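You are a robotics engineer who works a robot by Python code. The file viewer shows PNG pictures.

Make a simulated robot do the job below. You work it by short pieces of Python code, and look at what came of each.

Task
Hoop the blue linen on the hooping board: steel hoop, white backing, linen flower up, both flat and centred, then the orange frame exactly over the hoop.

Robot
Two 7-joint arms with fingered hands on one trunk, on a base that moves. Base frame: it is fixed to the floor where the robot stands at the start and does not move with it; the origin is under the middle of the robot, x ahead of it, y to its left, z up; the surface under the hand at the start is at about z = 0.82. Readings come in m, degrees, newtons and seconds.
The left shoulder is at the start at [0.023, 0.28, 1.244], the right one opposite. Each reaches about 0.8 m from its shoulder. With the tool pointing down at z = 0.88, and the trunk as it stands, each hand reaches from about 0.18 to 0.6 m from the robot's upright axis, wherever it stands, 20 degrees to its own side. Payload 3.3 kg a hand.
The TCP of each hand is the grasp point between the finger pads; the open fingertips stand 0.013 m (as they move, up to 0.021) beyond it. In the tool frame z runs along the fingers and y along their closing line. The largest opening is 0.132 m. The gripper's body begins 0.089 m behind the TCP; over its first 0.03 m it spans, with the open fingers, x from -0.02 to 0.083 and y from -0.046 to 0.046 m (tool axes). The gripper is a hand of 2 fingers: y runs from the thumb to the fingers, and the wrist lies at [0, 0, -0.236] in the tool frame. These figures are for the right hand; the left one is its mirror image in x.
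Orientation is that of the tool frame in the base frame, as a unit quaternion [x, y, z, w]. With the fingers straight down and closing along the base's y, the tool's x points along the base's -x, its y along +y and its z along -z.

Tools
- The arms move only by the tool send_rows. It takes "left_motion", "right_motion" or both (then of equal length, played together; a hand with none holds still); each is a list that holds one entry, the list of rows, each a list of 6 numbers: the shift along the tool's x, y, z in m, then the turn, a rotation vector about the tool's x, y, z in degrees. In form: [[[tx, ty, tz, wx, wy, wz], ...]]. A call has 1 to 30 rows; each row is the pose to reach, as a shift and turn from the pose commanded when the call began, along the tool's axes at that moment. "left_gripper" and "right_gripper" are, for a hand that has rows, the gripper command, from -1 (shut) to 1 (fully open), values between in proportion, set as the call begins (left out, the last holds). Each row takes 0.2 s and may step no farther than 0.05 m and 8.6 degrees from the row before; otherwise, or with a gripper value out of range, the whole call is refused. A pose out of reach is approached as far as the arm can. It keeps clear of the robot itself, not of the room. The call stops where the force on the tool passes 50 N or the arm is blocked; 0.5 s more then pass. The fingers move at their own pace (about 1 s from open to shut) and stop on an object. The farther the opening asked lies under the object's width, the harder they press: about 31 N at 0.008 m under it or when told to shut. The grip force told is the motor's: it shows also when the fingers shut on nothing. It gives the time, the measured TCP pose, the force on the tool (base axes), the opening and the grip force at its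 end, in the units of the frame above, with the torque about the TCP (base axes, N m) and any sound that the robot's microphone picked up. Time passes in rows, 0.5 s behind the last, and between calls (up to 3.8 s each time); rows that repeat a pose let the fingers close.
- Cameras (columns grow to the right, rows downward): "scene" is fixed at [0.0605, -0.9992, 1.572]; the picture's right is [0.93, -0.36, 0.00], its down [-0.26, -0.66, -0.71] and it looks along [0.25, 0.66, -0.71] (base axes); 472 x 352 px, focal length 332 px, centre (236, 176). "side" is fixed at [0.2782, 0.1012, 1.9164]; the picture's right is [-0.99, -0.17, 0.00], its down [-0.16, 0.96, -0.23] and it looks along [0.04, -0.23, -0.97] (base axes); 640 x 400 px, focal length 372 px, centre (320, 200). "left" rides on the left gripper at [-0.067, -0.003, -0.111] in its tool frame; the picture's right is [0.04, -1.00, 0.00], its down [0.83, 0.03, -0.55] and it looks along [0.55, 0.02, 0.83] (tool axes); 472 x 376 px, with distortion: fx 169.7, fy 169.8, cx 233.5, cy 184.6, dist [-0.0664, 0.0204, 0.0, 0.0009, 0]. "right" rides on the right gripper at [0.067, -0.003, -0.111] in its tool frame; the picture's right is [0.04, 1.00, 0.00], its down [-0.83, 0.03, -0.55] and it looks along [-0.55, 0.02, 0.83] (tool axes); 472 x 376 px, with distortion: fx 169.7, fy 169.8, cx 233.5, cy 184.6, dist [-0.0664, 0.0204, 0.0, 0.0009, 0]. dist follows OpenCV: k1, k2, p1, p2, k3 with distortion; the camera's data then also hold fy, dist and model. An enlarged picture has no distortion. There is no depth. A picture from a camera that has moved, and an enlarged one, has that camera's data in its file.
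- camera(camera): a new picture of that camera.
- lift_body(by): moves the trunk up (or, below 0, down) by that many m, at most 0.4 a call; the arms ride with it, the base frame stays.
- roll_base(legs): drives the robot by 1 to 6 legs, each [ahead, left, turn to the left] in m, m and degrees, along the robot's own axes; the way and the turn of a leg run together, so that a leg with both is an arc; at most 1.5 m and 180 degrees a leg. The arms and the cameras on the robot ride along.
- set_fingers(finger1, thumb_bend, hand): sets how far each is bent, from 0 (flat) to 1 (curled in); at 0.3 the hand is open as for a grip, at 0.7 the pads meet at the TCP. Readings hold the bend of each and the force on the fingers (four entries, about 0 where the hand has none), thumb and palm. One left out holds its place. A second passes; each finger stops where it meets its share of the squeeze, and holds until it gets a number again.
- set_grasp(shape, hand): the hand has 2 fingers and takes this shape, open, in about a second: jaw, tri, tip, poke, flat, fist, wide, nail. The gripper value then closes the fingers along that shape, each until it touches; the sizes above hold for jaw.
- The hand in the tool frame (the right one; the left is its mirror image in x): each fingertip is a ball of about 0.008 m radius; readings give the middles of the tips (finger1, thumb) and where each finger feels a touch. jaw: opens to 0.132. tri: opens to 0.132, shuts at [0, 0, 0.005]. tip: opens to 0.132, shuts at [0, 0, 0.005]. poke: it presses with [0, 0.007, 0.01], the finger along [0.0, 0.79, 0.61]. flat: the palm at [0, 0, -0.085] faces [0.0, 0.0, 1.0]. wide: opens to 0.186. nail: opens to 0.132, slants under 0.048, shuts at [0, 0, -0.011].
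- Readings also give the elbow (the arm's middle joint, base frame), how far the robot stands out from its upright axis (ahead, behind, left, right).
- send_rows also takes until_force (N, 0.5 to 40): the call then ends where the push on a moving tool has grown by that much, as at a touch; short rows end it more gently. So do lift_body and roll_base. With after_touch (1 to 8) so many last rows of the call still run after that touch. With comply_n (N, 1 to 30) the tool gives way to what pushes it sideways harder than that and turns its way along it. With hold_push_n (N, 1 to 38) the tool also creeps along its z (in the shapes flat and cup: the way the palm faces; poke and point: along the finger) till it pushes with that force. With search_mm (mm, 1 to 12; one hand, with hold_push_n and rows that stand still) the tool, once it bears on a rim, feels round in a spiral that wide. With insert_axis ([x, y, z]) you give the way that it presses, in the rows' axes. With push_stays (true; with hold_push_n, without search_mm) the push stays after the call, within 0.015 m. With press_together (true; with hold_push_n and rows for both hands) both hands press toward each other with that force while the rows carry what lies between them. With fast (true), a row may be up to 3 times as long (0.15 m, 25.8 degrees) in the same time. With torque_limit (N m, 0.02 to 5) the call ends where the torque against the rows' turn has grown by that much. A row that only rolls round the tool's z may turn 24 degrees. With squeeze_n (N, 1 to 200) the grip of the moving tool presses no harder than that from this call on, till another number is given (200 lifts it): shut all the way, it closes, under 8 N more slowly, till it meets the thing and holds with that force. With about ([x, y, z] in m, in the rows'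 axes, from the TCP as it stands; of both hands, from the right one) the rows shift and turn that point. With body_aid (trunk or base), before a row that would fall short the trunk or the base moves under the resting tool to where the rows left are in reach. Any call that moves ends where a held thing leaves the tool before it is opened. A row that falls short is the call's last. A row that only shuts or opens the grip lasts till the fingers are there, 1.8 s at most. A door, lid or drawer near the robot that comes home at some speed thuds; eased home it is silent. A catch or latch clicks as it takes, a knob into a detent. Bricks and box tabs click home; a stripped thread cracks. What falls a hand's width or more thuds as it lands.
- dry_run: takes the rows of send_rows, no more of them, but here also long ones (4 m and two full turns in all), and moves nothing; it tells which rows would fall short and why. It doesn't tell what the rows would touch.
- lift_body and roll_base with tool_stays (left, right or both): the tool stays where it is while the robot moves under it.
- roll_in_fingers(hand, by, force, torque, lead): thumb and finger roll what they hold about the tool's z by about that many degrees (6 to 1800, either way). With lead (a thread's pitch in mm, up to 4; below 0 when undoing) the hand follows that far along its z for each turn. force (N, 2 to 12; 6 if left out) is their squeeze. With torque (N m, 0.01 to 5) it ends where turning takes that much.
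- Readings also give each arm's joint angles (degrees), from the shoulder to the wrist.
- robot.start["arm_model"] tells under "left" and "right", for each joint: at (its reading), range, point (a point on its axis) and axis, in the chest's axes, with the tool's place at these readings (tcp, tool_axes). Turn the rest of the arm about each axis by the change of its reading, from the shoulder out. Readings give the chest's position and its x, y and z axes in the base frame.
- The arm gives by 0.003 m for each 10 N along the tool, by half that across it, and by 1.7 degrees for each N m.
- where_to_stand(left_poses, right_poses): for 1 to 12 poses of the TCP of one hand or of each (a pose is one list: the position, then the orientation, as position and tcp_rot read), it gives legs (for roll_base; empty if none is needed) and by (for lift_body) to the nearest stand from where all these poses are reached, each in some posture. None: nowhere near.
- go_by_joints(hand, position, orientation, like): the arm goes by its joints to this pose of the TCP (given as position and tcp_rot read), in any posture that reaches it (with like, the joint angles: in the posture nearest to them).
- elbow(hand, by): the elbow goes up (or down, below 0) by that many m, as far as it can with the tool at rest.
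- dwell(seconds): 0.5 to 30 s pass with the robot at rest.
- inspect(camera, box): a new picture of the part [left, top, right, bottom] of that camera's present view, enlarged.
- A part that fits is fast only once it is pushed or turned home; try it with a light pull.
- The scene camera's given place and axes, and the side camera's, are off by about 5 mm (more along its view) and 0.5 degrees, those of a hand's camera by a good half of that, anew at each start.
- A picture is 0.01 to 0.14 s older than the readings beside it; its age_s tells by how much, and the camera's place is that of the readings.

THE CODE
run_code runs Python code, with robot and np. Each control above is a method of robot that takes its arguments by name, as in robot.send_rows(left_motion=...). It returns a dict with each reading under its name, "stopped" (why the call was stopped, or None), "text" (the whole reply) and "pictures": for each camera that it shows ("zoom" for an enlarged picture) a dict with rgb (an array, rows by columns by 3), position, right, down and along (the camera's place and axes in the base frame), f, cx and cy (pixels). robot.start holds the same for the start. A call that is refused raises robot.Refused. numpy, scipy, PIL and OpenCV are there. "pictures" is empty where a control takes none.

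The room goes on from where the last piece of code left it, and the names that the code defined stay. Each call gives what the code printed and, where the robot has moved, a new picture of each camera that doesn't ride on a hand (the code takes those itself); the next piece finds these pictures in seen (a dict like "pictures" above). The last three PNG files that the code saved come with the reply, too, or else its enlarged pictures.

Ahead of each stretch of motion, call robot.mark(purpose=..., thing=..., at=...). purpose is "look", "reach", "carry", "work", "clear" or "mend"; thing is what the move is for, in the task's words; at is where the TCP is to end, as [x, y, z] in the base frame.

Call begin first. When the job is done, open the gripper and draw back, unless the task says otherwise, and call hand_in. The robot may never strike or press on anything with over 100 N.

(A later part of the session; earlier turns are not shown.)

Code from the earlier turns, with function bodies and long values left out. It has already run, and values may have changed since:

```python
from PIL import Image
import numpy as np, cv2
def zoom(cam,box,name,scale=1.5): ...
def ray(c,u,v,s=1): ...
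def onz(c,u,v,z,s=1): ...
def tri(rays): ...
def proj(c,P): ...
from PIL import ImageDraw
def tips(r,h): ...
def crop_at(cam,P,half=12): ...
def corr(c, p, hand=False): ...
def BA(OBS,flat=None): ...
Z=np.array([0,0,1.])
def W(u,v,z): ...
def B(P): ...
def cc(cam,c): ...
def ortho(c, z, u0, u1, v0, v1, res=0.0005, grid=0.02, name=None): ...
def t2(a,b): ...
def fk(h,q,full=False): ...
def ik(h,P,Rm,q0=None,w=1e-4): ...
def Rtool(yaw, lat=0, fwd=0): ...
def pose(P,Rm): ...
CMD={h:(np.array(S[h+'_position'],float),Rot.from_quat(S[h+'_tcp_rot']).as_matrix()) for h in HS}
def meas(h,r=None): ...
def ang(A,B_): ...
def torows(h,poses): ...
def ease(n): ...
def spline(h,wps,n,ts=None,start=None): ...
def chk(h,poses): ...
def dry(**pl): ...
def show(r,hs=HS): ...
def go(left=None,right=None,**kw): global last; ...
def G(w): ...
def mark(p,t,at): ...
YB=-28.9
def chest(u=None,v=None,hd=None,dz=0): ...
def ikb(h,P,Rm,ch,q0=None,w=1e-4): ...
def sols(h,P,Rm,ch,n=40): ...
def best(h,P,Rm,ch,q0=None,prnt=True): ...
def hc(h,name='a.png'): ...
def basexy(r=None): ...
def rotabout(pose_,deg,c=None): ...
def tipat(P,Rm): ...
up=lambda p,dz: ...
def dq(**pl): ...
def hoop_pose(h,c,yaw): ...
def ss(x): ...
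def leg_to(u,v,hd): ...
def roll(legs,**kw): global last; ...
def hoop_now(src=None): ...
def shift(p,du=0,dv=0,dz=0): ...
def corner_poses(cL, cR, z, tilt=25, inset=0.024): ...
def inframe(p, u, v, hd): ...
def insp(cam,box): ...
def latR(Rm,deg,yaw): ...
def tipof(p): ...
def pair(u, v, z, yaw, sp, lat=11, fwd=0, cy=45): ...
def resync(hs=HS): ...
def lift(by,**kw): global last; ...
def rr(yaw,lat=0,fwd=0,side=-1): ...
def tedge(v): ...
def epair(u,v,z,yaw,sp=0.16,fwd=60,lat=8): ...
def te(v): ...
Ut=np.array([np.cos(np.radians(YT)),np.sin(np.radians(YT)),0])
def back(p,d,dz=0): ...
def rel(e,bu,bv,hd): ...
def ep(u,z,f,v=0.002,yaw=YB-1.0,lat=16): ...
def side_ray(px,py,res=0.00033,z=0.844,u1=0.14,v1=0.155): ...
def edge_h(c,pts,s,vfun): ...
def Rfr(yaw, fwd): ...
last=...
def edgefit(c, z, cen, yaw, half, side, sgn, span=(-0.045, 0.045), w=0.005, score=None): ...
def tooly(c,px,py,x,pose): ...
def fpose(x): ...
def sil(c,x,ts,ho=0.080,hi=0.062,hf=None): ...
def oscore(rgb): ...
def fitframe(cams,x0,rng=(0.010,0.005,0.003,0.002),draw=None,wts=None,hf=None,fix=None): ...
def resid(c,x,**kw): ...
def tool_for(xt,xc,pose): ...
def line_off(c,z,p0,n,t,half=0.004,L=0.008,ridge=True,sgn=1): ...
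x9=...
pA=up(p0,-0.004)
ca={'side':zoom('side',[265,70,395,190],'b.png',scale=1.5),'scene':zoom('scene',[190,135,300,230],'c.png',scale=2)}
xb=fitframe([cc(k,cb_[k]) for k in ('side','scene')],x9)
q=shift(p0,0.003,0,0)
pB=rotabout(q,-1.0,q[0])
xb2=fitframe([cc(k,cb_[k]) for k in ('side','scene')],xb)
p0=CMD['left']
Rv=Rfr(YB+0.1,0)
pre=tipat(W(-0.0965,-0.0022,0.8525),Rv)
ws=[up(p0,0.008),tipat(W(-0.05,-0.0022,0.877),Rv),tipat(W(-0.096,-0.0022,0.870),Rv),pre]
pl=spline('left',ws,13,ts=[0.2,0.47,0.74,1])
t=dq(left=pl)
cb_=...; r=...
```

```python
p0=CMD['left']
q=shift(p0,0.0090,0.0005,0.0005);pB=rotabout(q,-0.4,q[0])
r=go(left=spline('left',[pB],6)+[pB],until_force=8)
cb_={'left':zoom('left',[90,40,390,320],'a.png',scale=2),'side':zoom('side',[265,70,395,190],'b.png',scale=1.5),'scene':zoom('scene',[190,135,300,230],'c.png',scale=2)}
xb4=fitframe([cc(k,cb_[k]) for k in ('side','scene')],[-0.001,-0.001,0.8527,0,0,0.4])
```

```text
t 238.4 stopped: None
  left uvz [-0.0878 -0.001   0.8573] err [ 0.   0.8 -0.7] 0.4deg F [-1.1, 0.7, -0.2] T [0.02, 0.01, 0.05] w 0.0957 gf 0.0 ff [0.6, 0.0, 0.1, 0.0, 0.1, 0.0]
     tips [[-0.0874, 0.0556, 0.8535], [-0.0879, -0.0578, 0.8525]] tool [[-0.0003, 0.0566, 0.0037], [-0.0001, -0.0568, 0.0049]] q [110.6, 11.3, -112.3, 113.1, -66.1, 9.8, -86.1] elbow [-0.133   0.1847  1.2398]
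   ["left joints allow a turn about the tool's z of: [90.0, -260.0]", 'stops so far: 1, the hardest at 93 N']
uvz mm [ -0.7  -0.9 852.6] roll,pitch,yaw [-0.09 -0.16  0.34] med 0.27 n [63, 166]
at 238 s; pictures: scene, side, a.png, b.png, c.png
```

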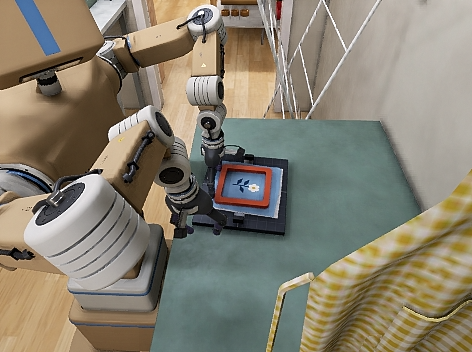

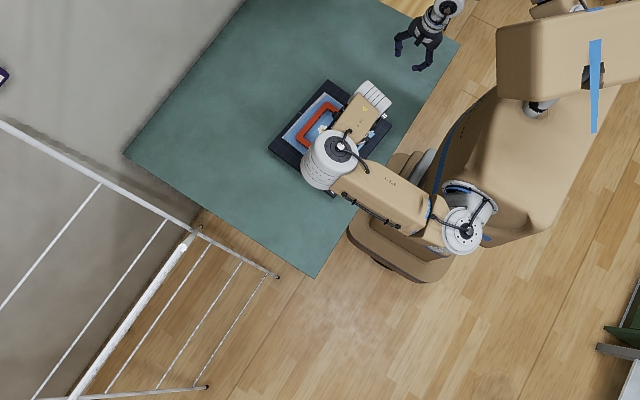

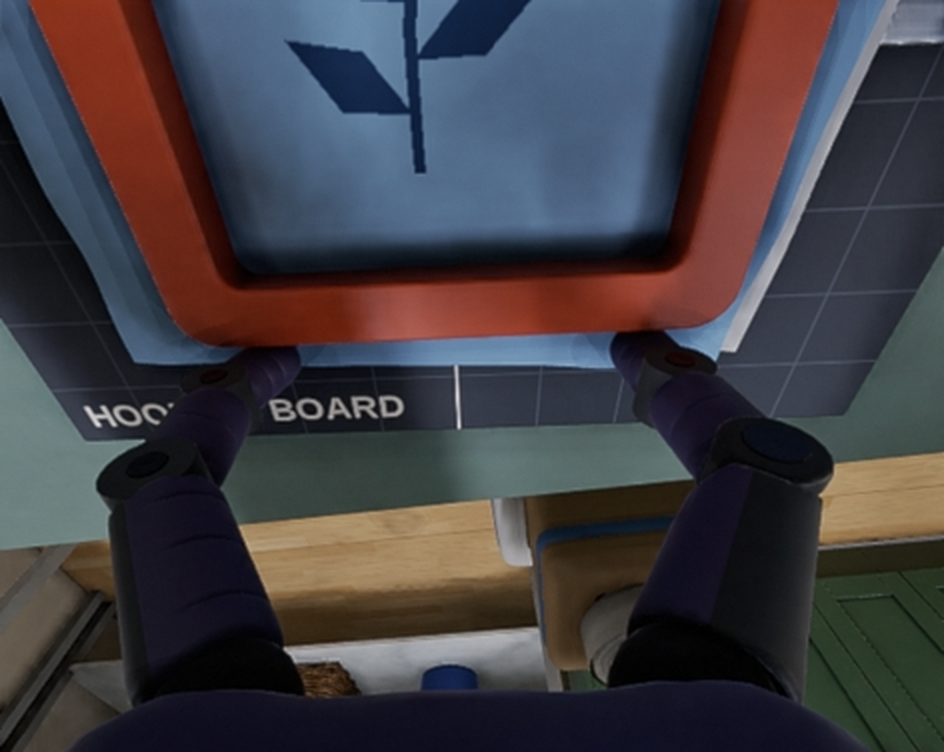

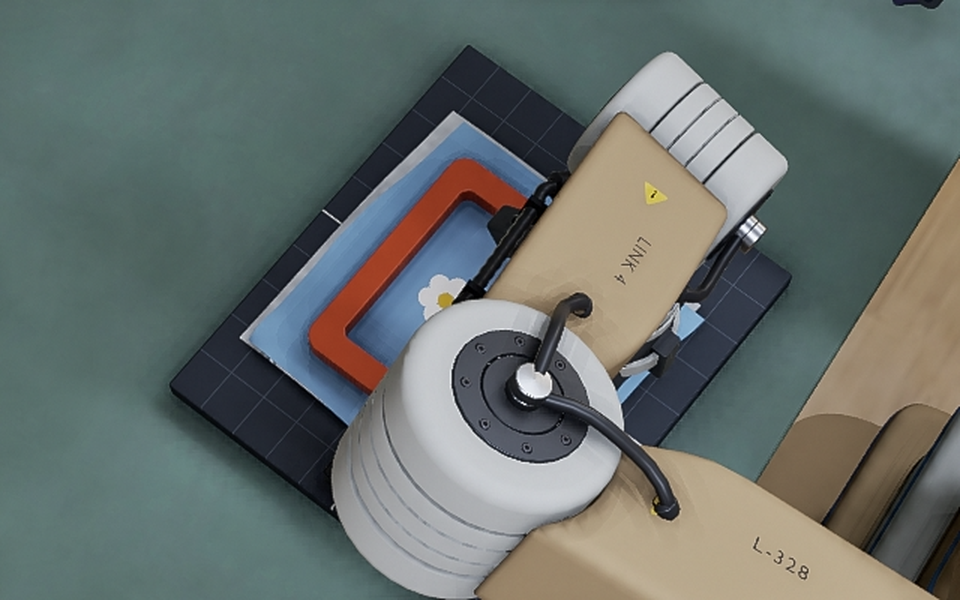

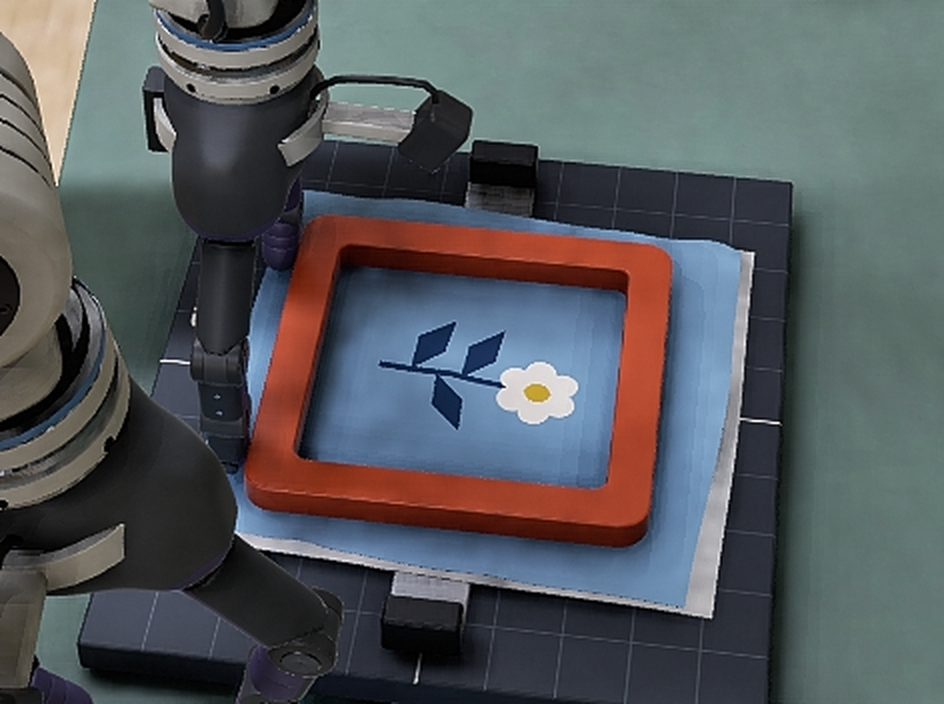

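```python
p0=CMD['left']
ws=[shift(p0,-0.003,0,0.003),shift(p0,-0.006,0,0.03),shift(p0,-0.012,0.05,0.10)]
pl=spline('left',ws,9,ts=[0.25,0.5,1])
t=dq(left=pl);print(t)
mark('clear','orange frame',ws[-1][0]-0.25*Ut)
if t.startswith('every'):
    r=go(left=pl)
    r=roll([[-0.25,0,0]])
    fin={'side':zoom('side',[270,75,395,200],'b.png',scale=1.5),'scene':zoom('scene',[188,145,295,240],'c.png',scale=2)}
    xf=fitframe([cc(k,fin[k]) for k in ('side','scene')],xb4)
    o2=ortho(cc('side',fin['side']),0.844,-0.14,0.14,-0.16,0.16,res=0.00033,name='a.png')
```

```text
every row is in reach
t 240.7 stopped: None
  left uvz [-0.098   0.0496  0.9582] err [2.  0.4 0.2] 0.3deg F [0.9, 0.1, 0.0] T [-0.01, -0.04, -0.01] w 0.0957 gf 0.1 ff [0.1, 0.1, 0.1, 0.0, 0.0, 0.0]
     tips [[-0.0974, 0.1062, 0.9544], [-0.0982, -0.0072, 0.9534]] tool [[-0.0003, 0.0566, 0.0037], [-0.0001, -0.0568, 0.0049]] q [127.4, 23.4, -108.6, 121.6, -69.6, 25.4, -88.8] elbow [-0.1845  0.2357  1.3077]
   ["left joints allow a turn about the tool's z of: [80.0, -260.0]", 'stops so far: 1, the hardest at 93 N']
base [ -0.1048  -0.302  -22.7   ] -> [ -0.334   -0.2134 -22.9   ] [-0.6462 -0.191 ]
t 242.8 stopped: None
  left uvz [-0.349   0.0224  0.9581] err [-1.8 10.6  0.1] 0.3deg F [-0.2, -0.3, -0.7] T [0.02, 0.05, 0.01] w 0.0957 gf 0.1 ff [0.1, 0.1, 0.0, 0.0, 0.0, 0.1]
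     tips [[-0.3484, 0.079, 0.9543], [-0.3492, -0.0344, 0.9533]] tool [[-0.0003, 0.0566, 0.0037], [-0.0001, -0.0568, 0.0049]] q [127.3, 23.3, -108.6, 121.7, -69.6, 25.3, -88.7] elbow [-0.432   0.2095  1.3088]
  right uvz [-0.3095 -0.2965  0.9756] err [-0.2  9.9  0.7] 0.2deg F [0.4, 0.0, -0.3] T [0.0, -0.04, 0.01] w 0.0461 gf 0.0 ff [0.1, 0.1, 0.1, 0.0, 0.0, 0.0]
     tips [[-0.3386, -0.2962, 0.9672], [-0.2784, -0.2958, 0.9752]] tool [[0.0003, 0.03, 0.0043], [-0.0001, -0.0308, 0.0048]] q [125.3, 26.7, -98.6, 129.5, -70.9, 16.4, 21.3] elbow [-0.352  -0.5425  1.3   ]
uvz mm [ -0.1  -1.1 853. ] roll,pitch,yaw [-0.24 -0.05  0.22] med 0.43 n [168, 166]
at 243 s; pictures: scene, side, b.png, c.png, a.png
```

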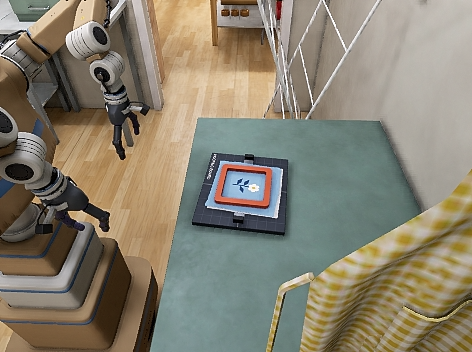

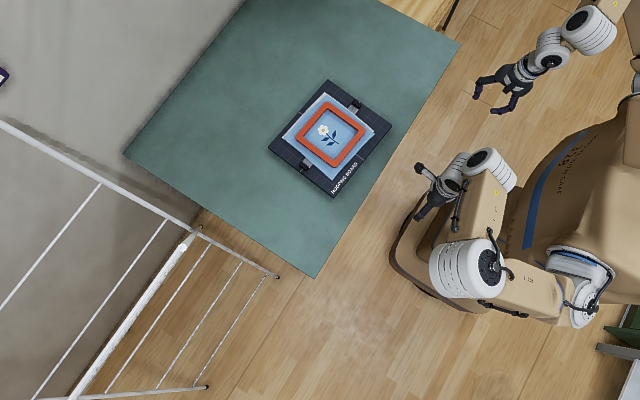

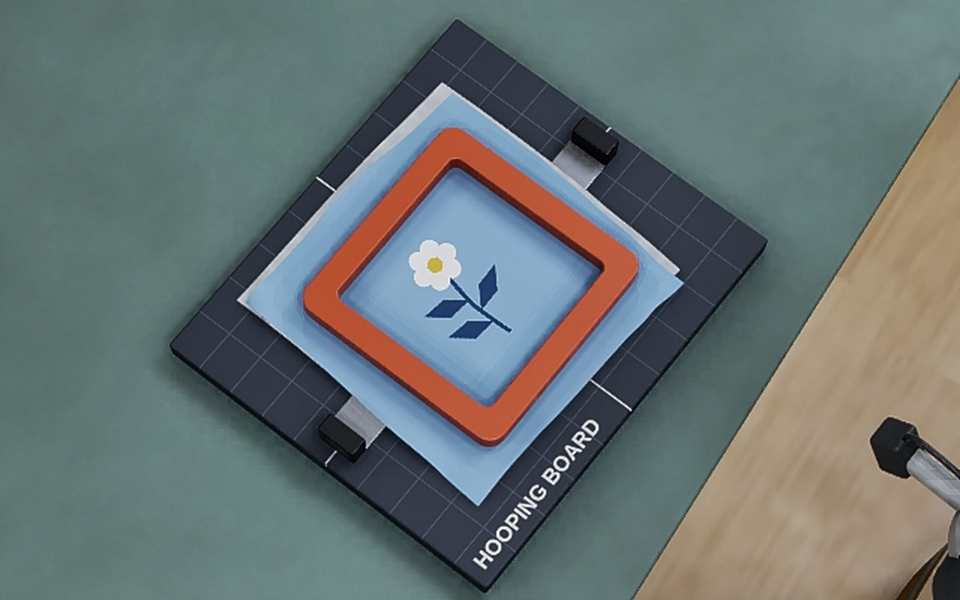

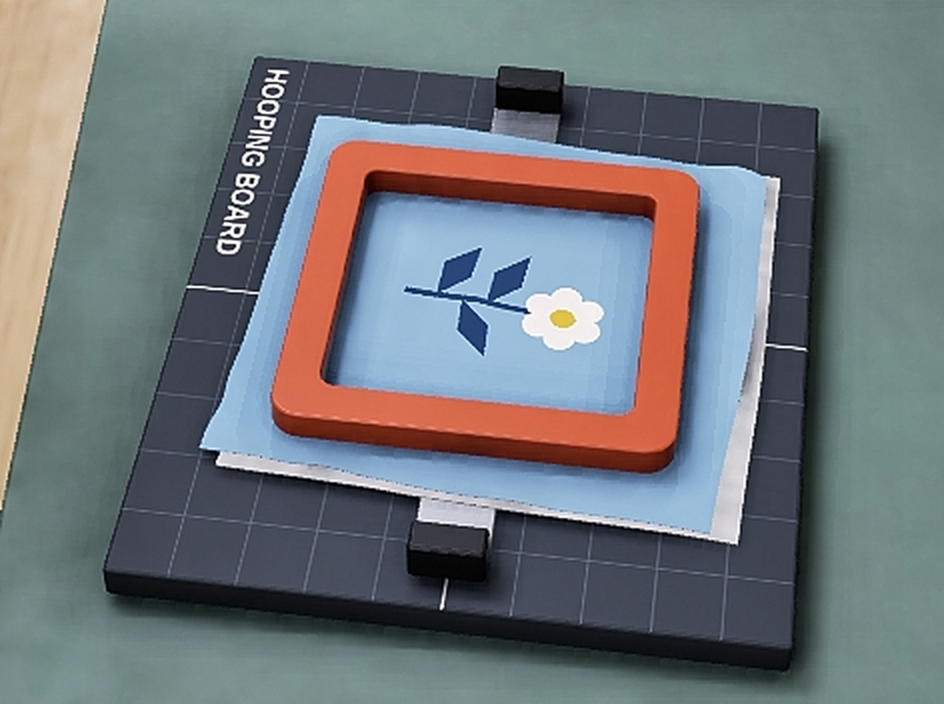

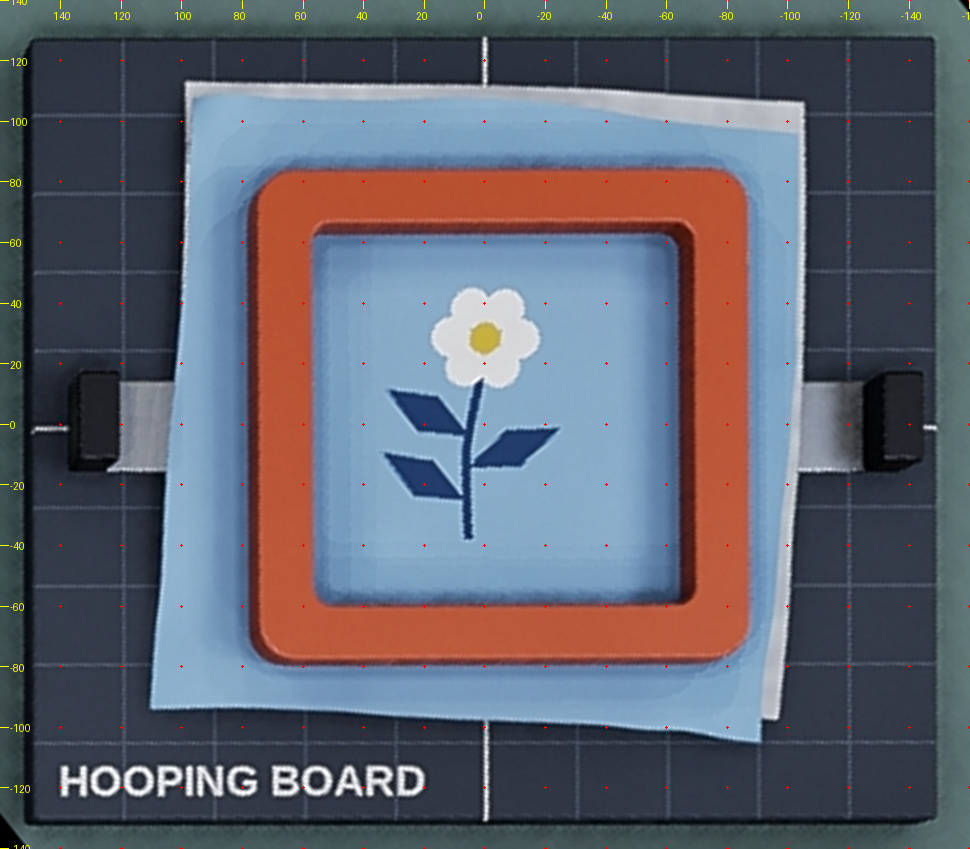

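Request:
hand_in()

```text
Handed in.
```

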